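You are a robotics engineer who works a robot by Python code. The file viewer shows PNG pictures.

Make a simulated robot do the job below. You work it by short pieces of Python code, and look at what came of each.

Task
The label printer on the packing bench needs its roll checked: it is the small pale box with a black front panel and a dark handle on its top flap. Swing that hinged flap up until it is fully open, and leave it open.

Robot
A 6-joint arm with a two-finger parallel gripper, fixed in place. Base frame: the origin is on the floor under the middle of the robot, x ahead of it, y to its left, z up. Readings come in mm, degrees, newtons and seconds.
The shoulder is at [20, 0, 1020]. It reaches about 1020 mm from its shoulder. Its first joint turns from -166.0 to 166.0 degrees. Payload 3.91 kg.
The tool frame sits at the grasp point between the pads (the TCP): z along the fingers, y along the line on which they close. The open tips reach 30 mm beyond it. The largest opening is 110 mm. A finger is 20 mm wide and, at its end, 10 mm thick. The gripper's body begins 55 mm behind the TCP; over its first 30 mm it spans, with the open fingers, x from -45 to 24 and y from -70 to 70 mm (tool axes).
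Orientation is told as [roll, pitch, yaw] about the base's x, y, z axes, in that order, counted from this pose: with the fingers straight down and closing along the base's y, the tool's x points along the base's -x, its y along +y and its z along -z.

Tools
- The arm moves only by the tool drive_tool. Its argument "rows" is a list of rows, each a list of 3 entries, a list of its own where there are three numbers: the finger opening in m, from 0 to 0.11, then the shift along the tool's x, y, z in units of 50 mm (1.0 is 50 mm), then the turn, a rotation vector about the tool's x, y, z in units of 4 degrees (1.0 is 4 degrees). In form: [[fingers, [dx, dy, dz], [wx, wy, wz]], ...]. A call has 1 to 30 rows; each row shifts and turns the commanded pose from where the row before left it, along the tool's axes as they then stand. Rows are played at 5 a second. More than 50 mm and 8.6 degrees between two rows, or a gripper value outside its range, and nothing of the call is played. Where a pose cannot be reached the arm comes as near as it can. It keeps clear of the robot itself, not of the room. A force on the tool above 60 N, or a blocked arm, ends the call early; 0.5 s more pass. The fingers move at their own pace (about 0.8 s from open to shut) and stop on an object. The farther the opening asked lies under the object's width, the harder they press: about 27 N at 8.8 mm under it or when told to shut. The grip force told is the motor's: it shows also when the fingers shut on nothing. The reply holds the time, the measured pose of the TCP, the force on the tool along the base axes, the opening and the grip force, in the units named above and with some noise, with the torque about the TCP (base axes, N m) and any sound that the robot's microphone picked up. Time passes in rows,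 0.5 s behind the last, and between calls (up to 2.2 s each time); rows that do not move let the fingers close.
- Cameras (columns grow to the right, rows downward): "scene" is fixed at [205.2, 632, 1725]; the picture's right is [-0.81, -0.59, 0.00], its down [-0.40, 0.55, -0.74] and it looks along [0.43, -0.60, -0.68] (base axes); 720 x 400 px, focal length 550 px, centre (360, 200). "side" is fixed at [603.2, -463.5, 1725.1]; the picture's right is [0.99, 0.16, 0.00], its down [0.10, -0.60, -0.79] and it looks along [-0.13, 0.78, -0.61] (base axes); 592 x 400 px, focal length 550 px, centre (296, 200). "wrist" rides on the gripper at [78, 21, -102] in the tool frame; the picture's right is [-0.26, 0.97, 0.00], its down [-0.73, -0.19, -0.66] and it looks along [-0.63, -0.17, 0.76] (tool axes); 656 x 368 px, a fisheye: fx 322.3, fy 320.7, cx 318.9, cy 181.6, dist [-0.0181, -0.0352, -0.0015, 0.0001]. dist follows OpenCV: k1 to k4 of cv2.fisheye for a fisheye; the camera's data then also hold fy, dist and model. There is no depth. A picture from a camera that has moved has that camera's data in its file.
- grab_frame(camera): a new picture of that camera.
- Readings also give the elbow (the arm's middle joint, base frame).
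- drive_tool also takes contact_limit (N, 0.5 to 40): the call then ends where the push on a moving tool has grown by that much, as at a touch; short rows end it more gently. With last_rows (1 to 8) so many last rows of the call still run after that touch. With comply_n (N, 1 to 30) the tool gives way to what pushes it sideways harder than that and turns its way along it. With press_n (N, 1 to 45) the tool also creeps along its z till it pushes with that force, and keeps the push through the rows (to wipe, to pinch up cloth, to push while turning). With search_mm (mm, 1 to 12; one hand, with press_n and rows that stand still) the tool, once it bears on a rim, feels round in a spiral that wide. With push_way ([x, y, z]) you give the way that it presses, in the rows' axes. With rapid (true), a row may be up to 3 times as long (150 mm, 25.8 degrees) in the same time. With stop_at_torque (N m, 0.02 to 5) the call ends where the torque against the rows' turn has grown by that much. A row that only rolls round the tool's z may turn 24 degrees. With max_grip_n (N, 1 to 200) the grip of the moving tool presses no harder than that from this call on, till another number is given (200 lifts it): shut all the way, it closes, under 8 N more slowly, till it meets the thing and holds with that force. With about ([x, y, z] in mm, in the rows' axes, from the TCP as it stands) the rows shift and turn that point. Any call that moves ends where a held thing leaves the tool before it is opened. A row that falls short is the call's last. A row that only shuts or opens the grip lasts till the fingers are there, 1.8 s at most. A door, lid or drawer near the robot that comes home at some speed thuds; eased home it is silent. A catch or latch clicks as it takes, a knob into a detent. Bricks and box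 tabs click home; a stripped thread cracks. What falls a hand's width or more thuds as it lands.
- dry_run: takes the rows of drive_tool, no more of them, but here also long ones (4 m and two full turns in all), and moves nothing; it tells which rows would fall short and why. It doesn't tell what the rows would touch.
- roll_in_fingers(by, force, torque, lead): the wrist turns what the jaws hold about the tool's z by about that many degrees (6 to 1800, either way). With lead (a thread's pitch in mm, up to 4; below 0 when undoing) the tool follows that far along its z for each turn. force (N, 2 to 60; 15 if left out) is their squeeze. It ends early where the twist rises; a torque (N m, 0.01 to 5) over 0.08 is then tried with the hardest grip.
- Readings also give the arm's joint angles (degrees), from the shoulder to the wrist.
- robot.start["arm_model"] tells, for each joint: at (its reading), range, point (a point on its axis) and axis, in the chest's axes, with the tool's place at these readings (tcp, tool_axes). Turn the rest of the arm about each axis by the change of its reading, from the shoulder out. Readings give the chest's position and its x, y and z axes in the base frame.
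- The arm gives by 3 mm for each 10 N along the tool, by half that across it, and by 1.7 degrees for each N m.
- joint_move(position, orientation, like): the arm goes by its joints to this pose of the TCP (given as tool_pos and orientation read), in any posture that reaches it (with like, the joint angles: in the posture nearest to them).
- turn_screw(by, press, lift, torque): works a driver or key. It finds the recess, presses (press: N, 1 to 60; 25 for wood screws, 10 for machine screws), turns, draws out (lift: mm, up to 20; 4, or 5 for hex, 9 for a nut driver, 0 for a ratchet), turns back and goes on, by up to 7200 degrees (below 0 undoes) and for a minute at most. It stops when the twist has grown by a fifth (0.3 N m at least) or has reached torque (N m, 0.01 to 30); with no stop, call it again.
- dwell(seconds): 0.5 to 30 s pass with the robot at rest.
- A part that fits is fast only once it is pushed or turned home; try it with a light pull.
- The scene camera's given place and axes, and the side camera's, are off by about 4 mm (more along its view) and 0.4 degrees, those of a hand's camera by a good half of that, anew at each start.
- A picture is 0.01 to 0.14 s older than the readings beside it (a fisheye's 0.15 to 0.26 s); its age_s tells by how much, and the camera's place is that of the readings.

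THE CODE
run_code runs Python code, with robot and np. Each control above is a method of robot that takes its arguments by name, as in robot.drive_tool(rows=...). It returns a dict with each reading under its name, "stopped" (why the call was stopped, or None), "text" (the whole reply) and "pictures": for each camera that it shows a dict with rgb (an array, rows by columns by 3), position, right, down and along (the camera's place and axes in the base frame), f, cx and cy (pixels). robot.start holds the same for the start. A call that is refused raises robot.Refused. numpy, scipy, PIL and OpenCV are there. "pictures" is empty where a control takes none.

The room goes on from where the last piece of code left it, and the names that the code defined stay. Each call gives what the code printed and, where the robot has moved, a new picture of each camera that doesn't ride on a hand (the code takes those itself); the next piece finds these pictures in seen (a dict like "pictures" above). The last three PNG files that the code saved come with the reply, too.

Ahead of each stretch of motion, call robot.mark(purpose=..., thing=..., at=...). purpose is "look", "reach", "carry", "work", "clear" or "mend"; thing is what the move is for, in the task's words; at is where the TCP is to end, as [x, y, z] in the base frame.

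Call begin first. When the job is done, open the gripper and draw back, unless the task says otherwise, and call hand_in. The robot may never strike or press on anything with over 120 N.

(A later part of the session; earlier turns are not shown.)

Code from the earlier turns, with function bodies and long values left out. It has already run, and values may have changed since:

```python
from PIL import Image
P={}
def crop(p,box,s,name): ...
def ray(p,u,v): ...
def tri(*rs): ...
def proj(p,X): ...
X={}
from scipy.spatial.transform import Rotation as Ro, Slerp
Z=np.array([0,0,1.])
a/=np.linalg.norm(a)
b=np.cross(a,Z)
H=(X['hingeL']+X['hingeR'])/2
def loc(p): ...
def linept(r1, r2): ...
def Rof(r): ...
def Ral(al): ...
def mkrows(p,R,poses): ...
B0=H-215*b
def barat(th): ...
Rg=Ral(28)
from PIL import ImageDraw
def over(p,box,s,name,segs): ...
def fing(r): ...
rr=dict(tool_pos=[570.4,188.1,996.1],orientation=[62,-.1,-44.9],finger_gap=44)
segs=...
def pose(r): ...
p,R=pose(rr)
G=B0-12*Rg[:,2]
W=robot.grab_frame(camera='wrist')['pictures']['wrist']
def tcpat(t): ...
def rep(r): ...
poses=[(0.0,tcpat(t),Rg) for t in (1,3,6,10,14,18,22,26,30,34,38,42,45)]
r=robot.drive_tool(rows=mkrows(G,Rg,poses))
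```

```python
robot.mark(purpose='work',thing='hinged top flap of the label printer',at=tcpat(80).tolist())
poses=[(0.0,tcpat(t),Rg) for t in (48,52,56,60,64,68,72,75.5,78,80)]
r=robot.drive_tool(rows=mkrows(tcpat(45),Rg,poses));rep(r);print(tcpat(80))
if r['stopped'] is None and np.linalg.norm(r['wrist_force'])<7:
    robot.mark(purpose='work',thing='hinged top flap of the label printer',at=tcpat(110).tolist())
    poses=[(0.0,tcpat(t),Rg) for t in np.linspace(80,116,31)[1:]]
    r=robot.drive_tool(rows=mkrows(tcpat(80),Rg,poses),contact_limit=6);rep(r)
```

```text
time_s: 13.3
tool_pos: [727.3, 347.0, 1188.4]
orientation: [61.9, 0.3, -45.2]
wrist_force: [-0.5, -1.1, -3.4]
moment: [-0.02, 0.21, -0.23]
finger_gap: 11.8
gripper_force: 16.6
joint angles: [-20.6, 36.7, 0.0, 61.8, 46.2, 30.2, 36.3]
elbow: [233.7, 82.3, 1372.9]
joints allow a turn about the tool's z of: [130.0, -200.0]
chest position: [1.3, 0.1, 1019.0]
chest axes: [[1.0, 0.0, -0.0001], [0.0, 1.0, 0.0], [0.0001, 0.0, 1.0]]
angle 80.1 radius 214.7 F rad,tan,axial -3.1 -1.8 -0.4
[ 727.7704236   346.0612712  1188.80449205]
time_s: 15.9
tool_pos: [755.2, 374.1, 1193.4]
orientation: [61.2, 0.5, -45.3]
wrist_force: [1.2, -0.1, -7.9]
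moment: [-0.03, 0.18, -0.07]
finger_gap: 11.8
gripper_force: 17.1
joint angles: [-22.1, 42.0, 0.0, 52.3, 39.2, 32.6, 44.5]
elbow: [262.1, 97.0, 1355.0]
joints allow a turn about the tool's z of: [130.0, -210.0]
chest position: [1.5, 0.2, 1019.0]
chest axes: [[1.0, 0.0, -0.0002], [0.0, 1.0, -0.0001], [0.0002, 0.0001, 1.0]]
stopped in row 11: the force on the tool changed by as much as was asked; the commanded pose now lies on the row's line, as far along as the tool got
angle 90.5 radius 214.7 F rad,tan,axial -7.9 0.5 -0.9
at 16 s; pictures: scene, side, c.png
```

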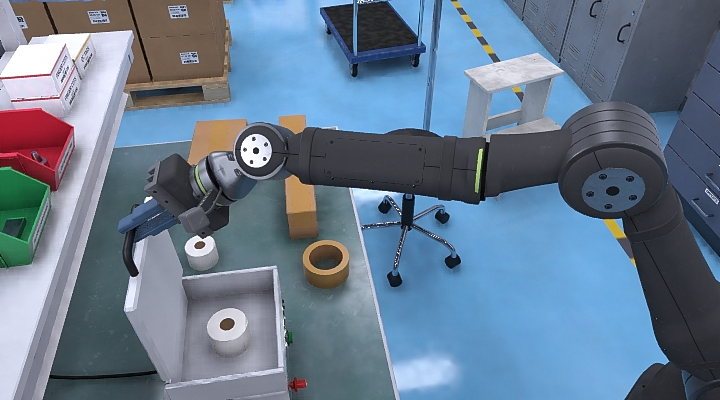

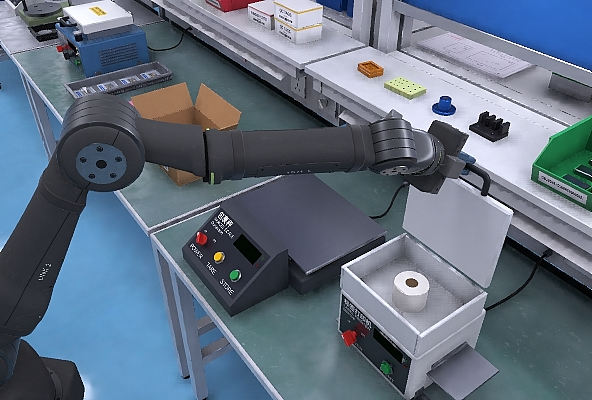

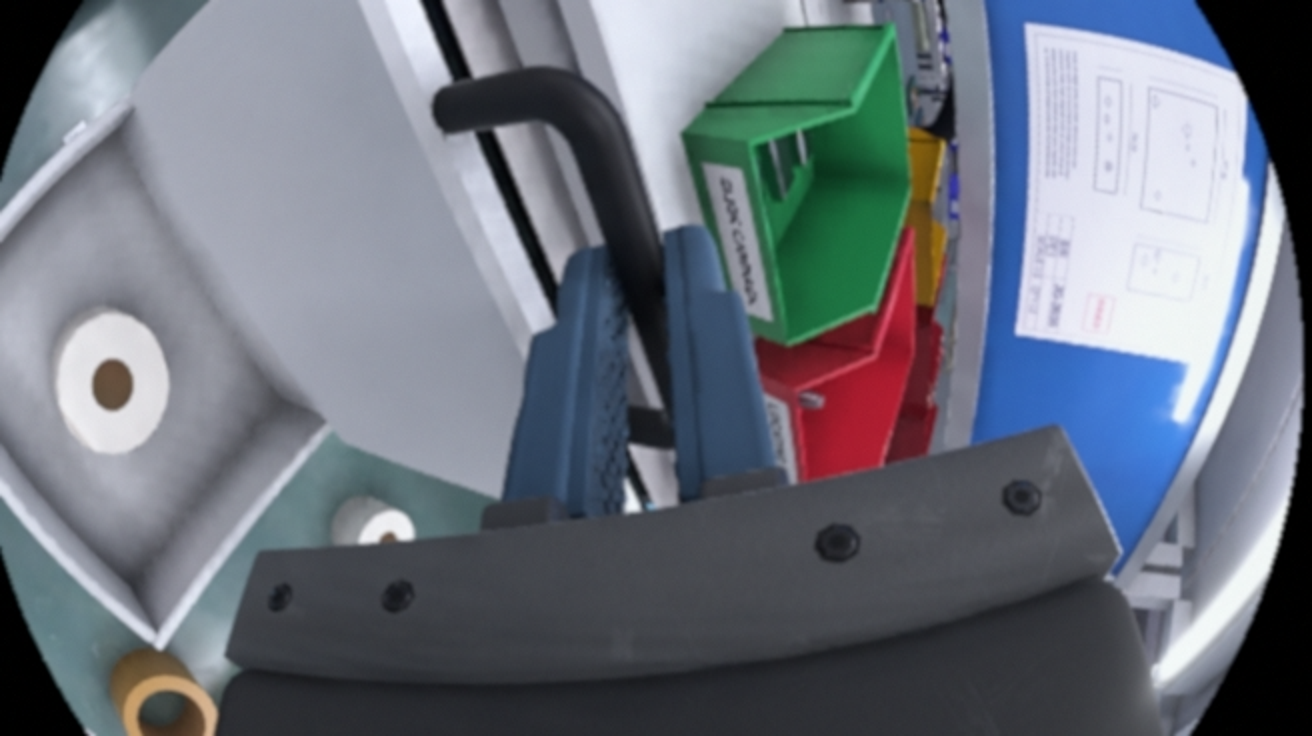

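```python
H0=(X['hingeL']+X['hingeR'])/2
def lid(th,c='red'):
    f=lambda p:H0+Ro.from_rotvec(a*np.radians(th)).apply(p-H0)
    Bc=B0.copy();Bc[2]=960
    return [(f(Bc-45*a),f(Bc+45*a),c)]+[(f(X[i]),f(X[j]),c) for i,j in [('HL','HR'),('HR','FR'),('FR','FL'),('FL','HL')]]
segs=lid(90.5)+fing(r)
over(seen['scene'],(90,170,310,400),4,'a.png',segs)
over(seen['side'],(330,110,550,340),4,'b.png',segs)
W=robot.grab_frame(camera='wrist')['pictures']['wrist']
over(W,(0,0,460,300),3,'c.png',segs)
```

```text
at 16 s; pictures: a.png, b.png, c.png
```

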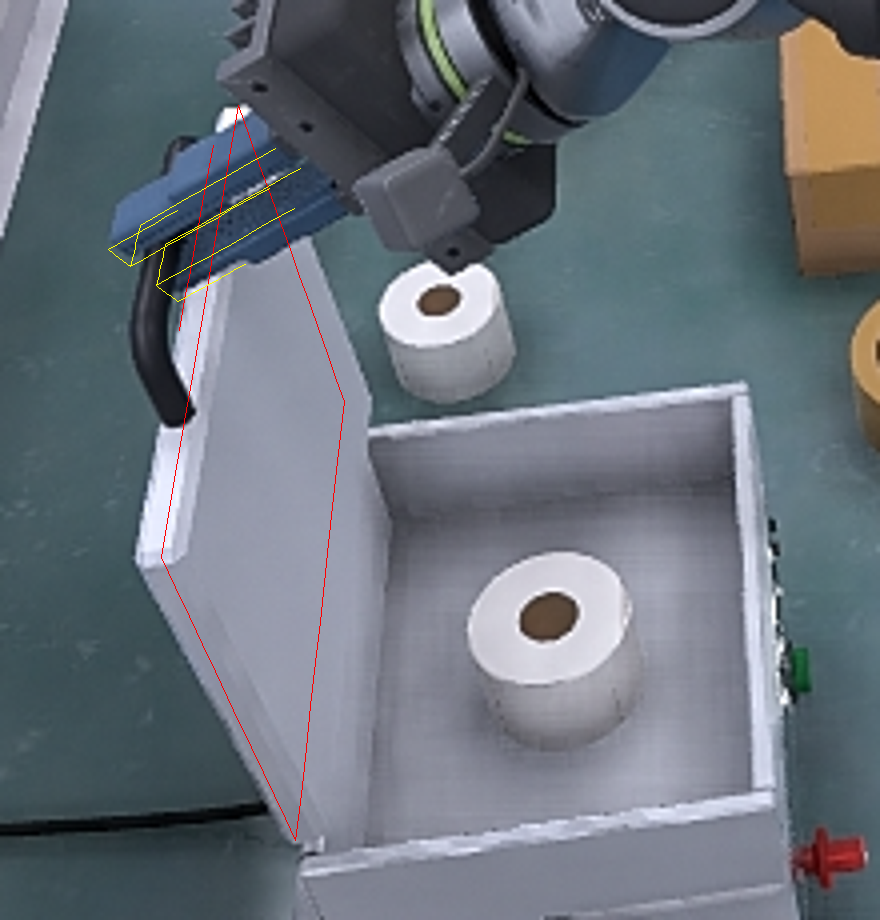

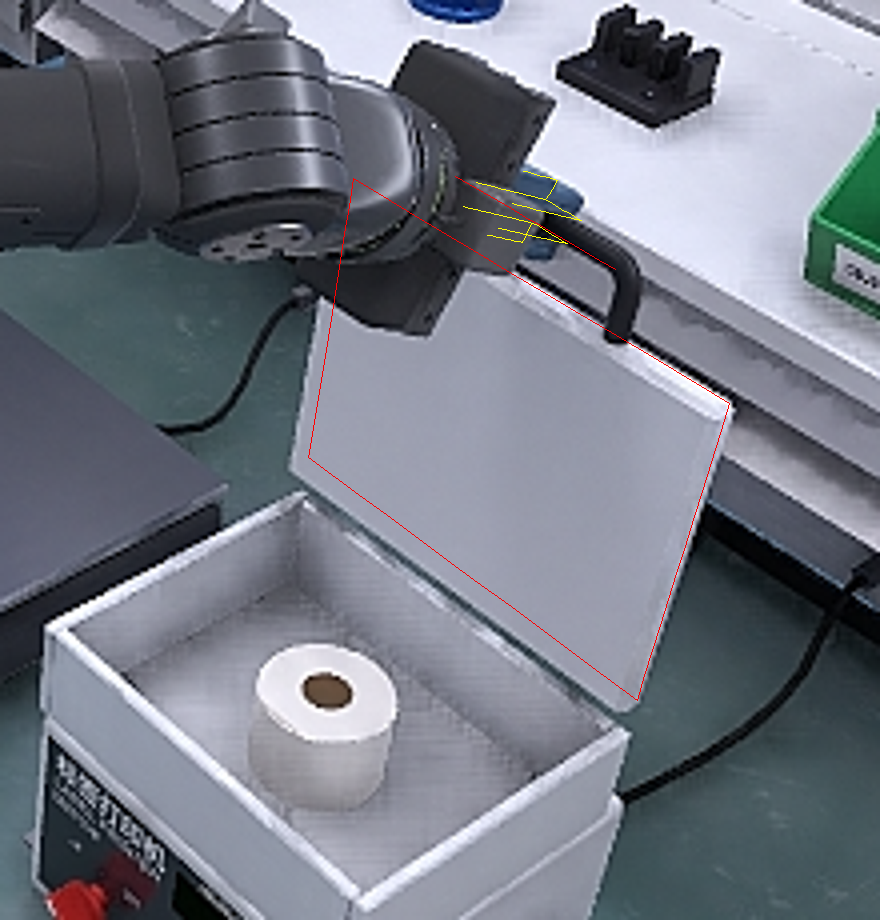

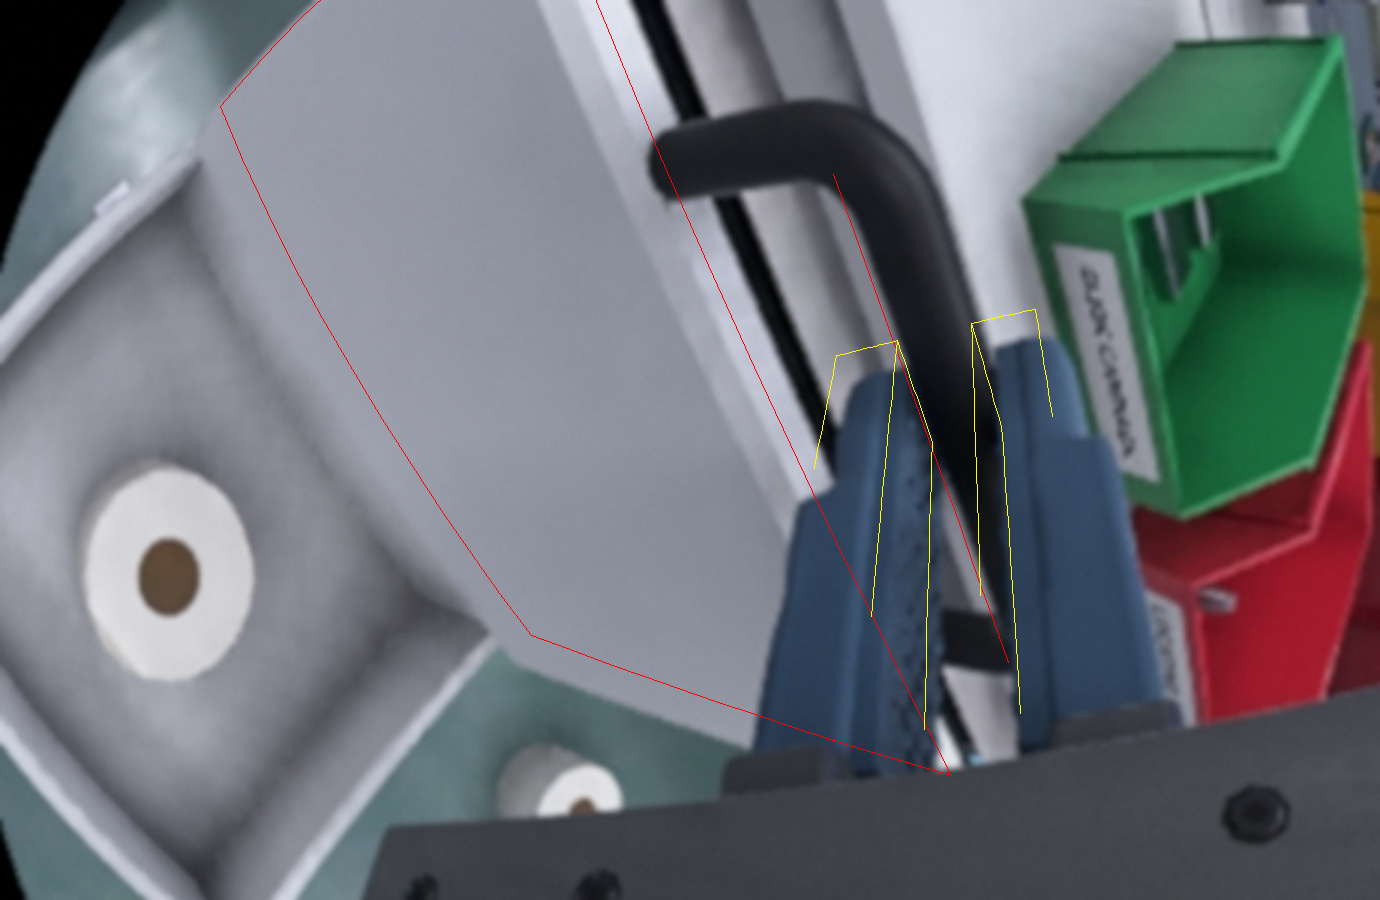

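```python
sc,sd=seen['scene'],seen['side']
q=linept(ray(sc,90+157/4,170+285/4),ray(sd,330+585/4,110+236/4));print('bar',q)
print('lid edge',linept(ray(sc,90+147/4,170+480/4),ray(sd,330+690/4,110+378/4)))
p,R=pose(r);print('tcp',loc(p),'tip',loc(p+30*R[:,2]),'H',H)
Bq=H+q[1]*b;Bq[2]=q[2];print(R.T@(Bq-p))
print('wrist+scene',linept(ray(W,920/3,280/3),ray(sc,90+157/4,170+285/4)))
def avg(c,n=6):
    ps=[robot.grab_frame(camera=c)['pictures'][c] for _ in range(n)]
    o=dict(ps[-1]);o['rgb']=np.mean([x['rgb'] for x in ps],0).astype(np.uint8);return o
crop(avg('scene'),(105,195,185,285),10,'a.png')
w=avg('wrist');w['rgb']=(255*(w['rgb']/255)**0.6).astype(np.uint8)
crop(w,(250,70,400,240),6,'c.png')
```

```text
bar [2.2200e+01 1.0000e+00 1.1858e+03]
lid edge [  68.9    9.8 1141.8]
tcp [ 3.0000e-01 -1.7600e+01  1.1934e+03] tip [3.0000e-01 8.7000e+00 1.1789e+03] H [767.84420622 386.30473889 973.        ]
[-0.27771071  2.28917309 19.93525745]
wrist+scene [2.3900e+01 1.1000e+00 1.1856e+03]
at 16 s; pictures: a.png, c.png
```

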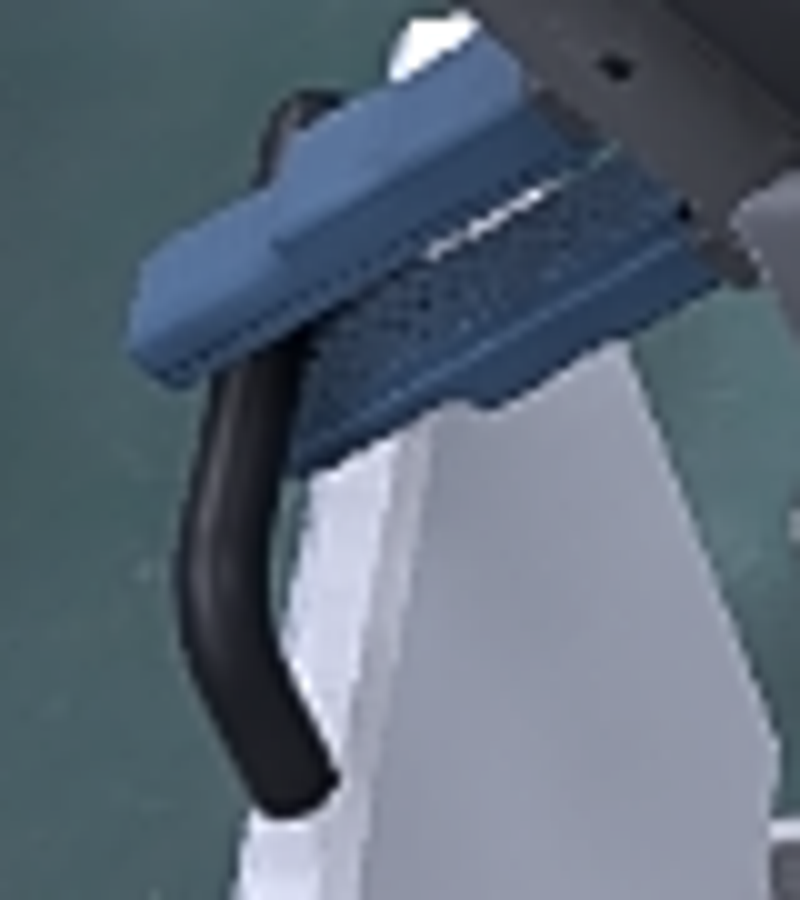

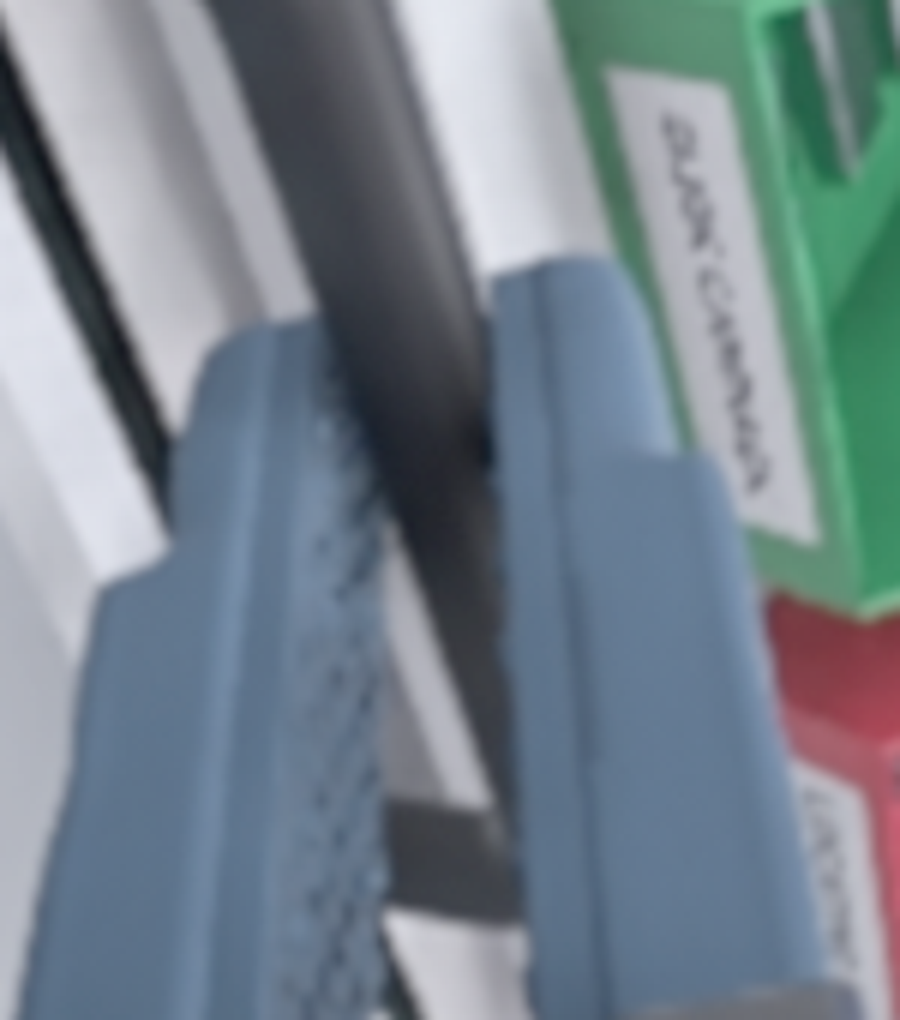

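```python
pc=tcpat(90.5)
H2=H.copy();H2[2]=969
B1=pc+20*Rg[:,2]-2.5*Z
def tcp2(d): return H2+Ro.from_rotvec(a*np.radians(d)).apply(B1-H2)-20*Rg[:,2]
robot.mark(purpose='work',thing='hinged top flap of the label printer',at=tcp2(17).tolist())
r=robot.drive_tool(rows=mkrows(pc,Rg,[(0.0,tcp2(0.8),Rg)]));rep(r)
if np.linalg.norm(r['wrist_force'])<7:
    poses=[(0.0,tcp2(t),Rg) for t in np.linspace(0.8,26.8,27)[1:]]
    r=robot.drive_tool(rows=mkrows(tcp2(0.8),Rg,poses),contact_limit=7);rep(r)
```

```text
time_s: 16.5
tool_pos: [756.1, 375.4, 1193.1]
orientation: [61.6, 0.5, -45.0]
wrist_force: [-3.6, -1.3, -4.5]
moment: [-0.01, 0.15, -0.09]
finger_gap: 11.8
gripper_force: 16.6
joint angles: [-22.1, 42.3, 0.0, 52.0, 39.9, 32.7, 43.9]
elbow: [261.7, 96.9, 1349.9]
joints allow a turn about the tool's z of: [130.0, -210.0]
chest position: [1.3, 0.1, 1019.0]
chest axes: [[1.0, 0.0, 0.0], [0.0, 1.0, 0.0], [0.0, 0.0, 1.0]]
angle 90.9 radius 214.5 F rad,tan,axial -4.4 -3.6 1.6
time_s: 17.4
tool_pos: [756.1, 375.4, 1193.1]
orientation: [61.7, 0.5, -44.9]
wrist_force: [-0.4, -0.5, -1.2]
moment: [0.1, 0.13, 0.0]
finger_gap: 11.8
gripper_force: 16.2
joint angles: [-22.0, 42.3, 0.0, 52.1, 40.3, 32.6, 43.5]
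elbow: [261.7, 96.9, 1349.9]
joints allow a turn about the tool's z of: [130.0, -210.0]
chest position: [1.3, 0.1, 1019.0]
chest axes: [[1.0, 0.0, 0.0], [0.0, 1.0, 0.0], [0.0, 0.0, 1.0]]
stopped in row 2: the force on the tool changed by as much as was asked; the commanded pose now lies on the row's line, as far along as the tool got
angle 90.9 radius 214.5 F rad,tan,axial -1.2 -0.7 -0.1
at 17 s; pictures: scene, side, c.png
```

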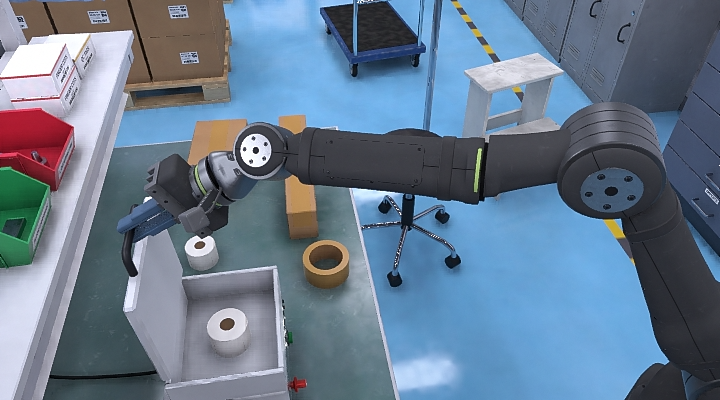

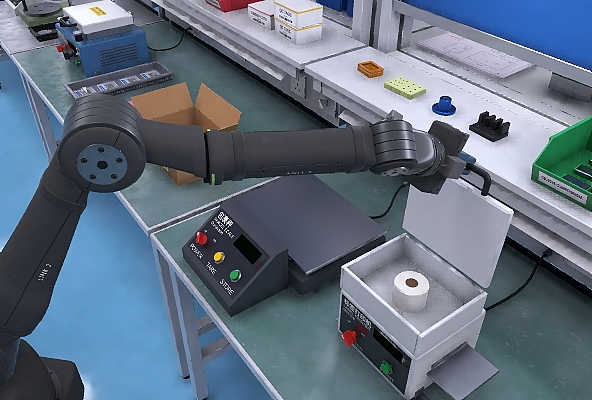

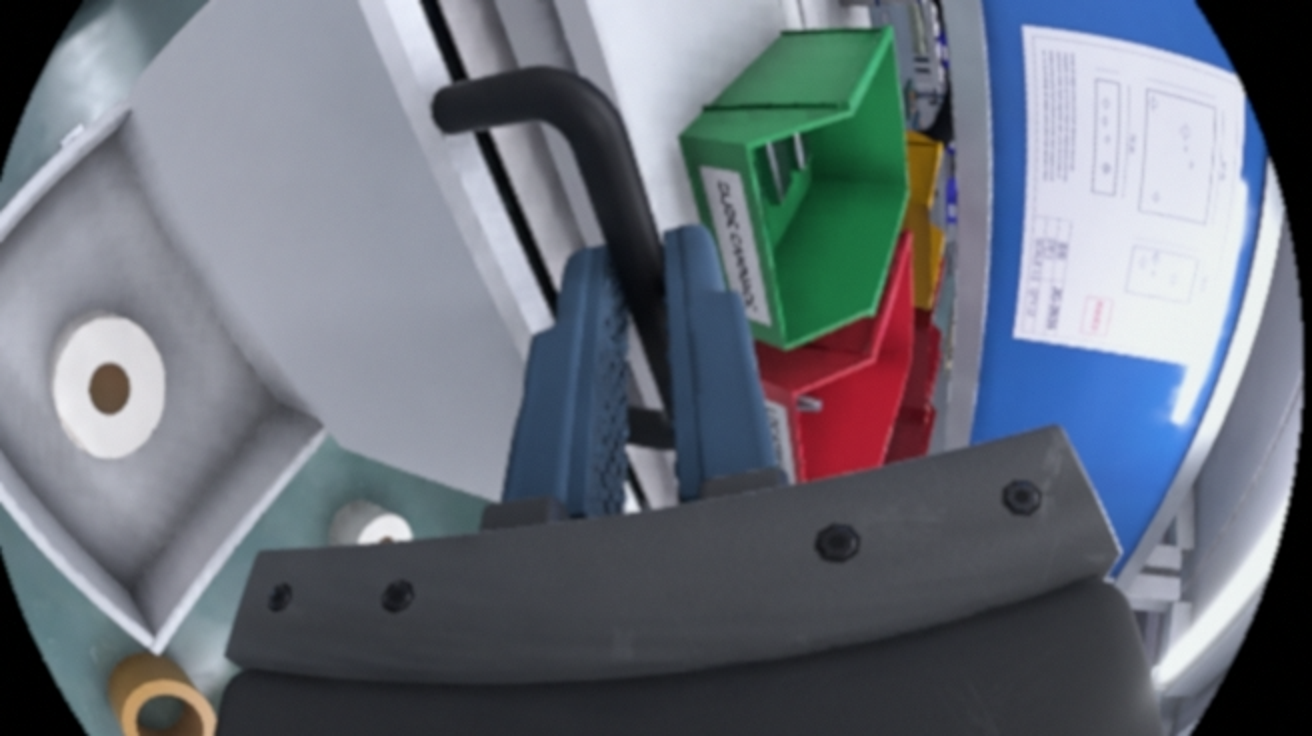

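```python
before={c:avg(c) for c in('scene','side')}
p,R=pose(r)
robot.mark(purpose='clear',thing='dark handle on the top flap of the label printer',at=(p-130*R[:,2]).tolist())
rows=[[0.028,[0,0,0],[0,0,0]]]+[[g,[0,0,-d/50],[0,0,0]] for g,d in [(0.028,5),(0.028,12),(0.028,20),(0.028,27),(0.11,28),(0.11,22),(0.11,12),(0.11,4)]]
r=robot.drive_tool(rows=rows);print(r['text'])
after={c:avg(c) for c in('scene','side')}
for c,box,n in(('scene',(90,170,310,400),'a.png'),('side',(330,130,550,400),'b.png')):
    im=np.hstack([x[c]['rgb'][box[1]:box[3],box[0]:box[2]] for x in(before,after)])
    Image.fromarray(im).resize((im.shape[1]*3,im.shape[0]*3),Image.BICUBIC).save(n)
W=robot.grab_frame(camera='wrist')['pictures']['wrist'];crop(W,(0,0,656,368),2,'c.png')
```

```text
time_s: 20.1
tool_pos: [675.6, 293.7, 1255.4]
orientation: [62.0, 0.0, -45.1]
wrist_force: [-1.1, 0.1, -0.5]
moment: [0.01, 0.05, 0.02]
finger_gap: 110.0
gripper_force: 0.0
joint angles: [-17.4, 25.8, 0.0, 68.7, 45.3, 35.1, 36.7]
elbow: [171.2, 46.3, 1410.6]
joints allow a turn about the tool's z of: [130.0, -210.0]
chest position: [1.3, 0.1, 1019.0]
chest axes: [[1.0, 0.0, 0.0], [0.0, 1.0, 0.0], [0.0, 0.0, 1.0]]
at 20 s; pictures: scene, side, a.png, b.png, c.png
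```

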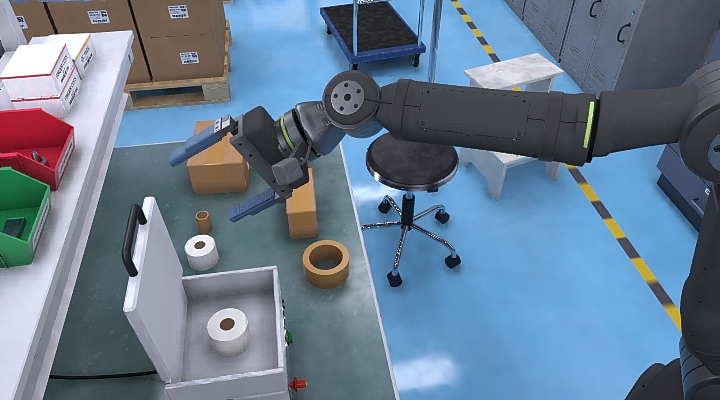

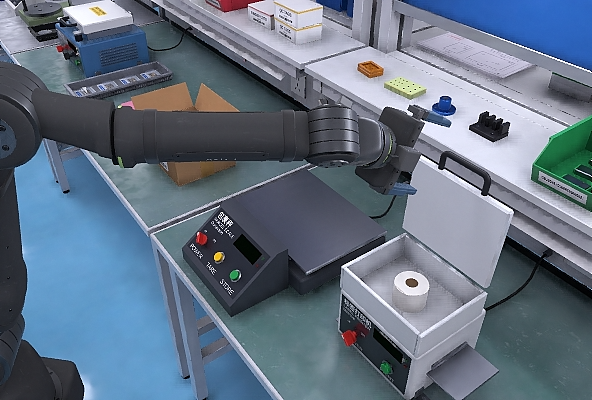

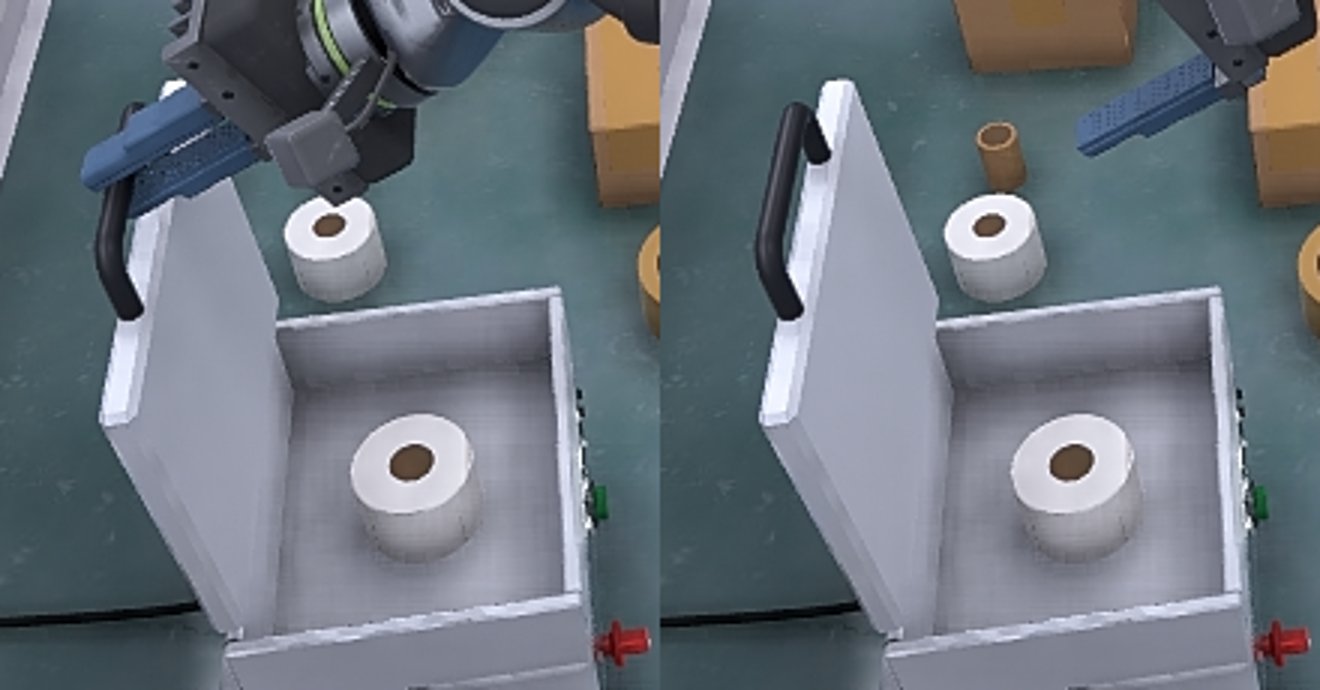

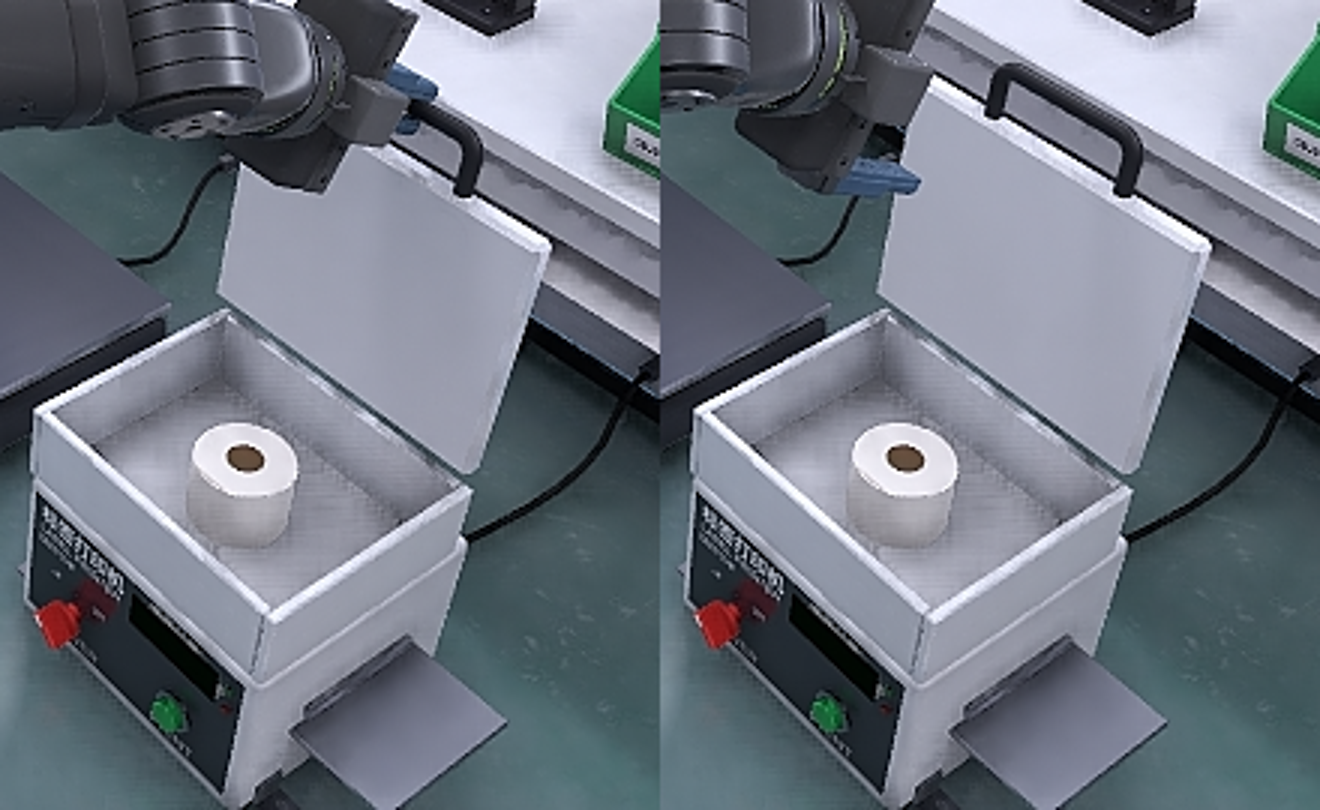

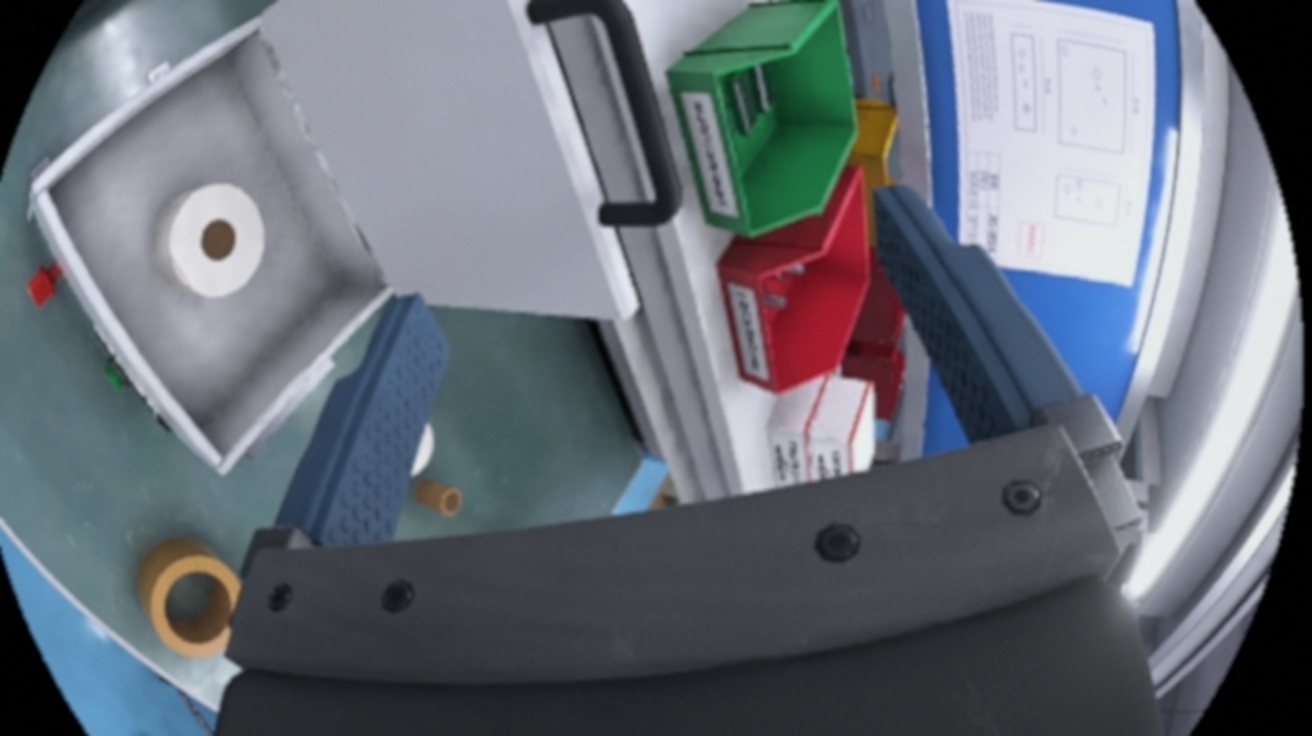

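Request:
hand_in()

```text
Handed in.
```

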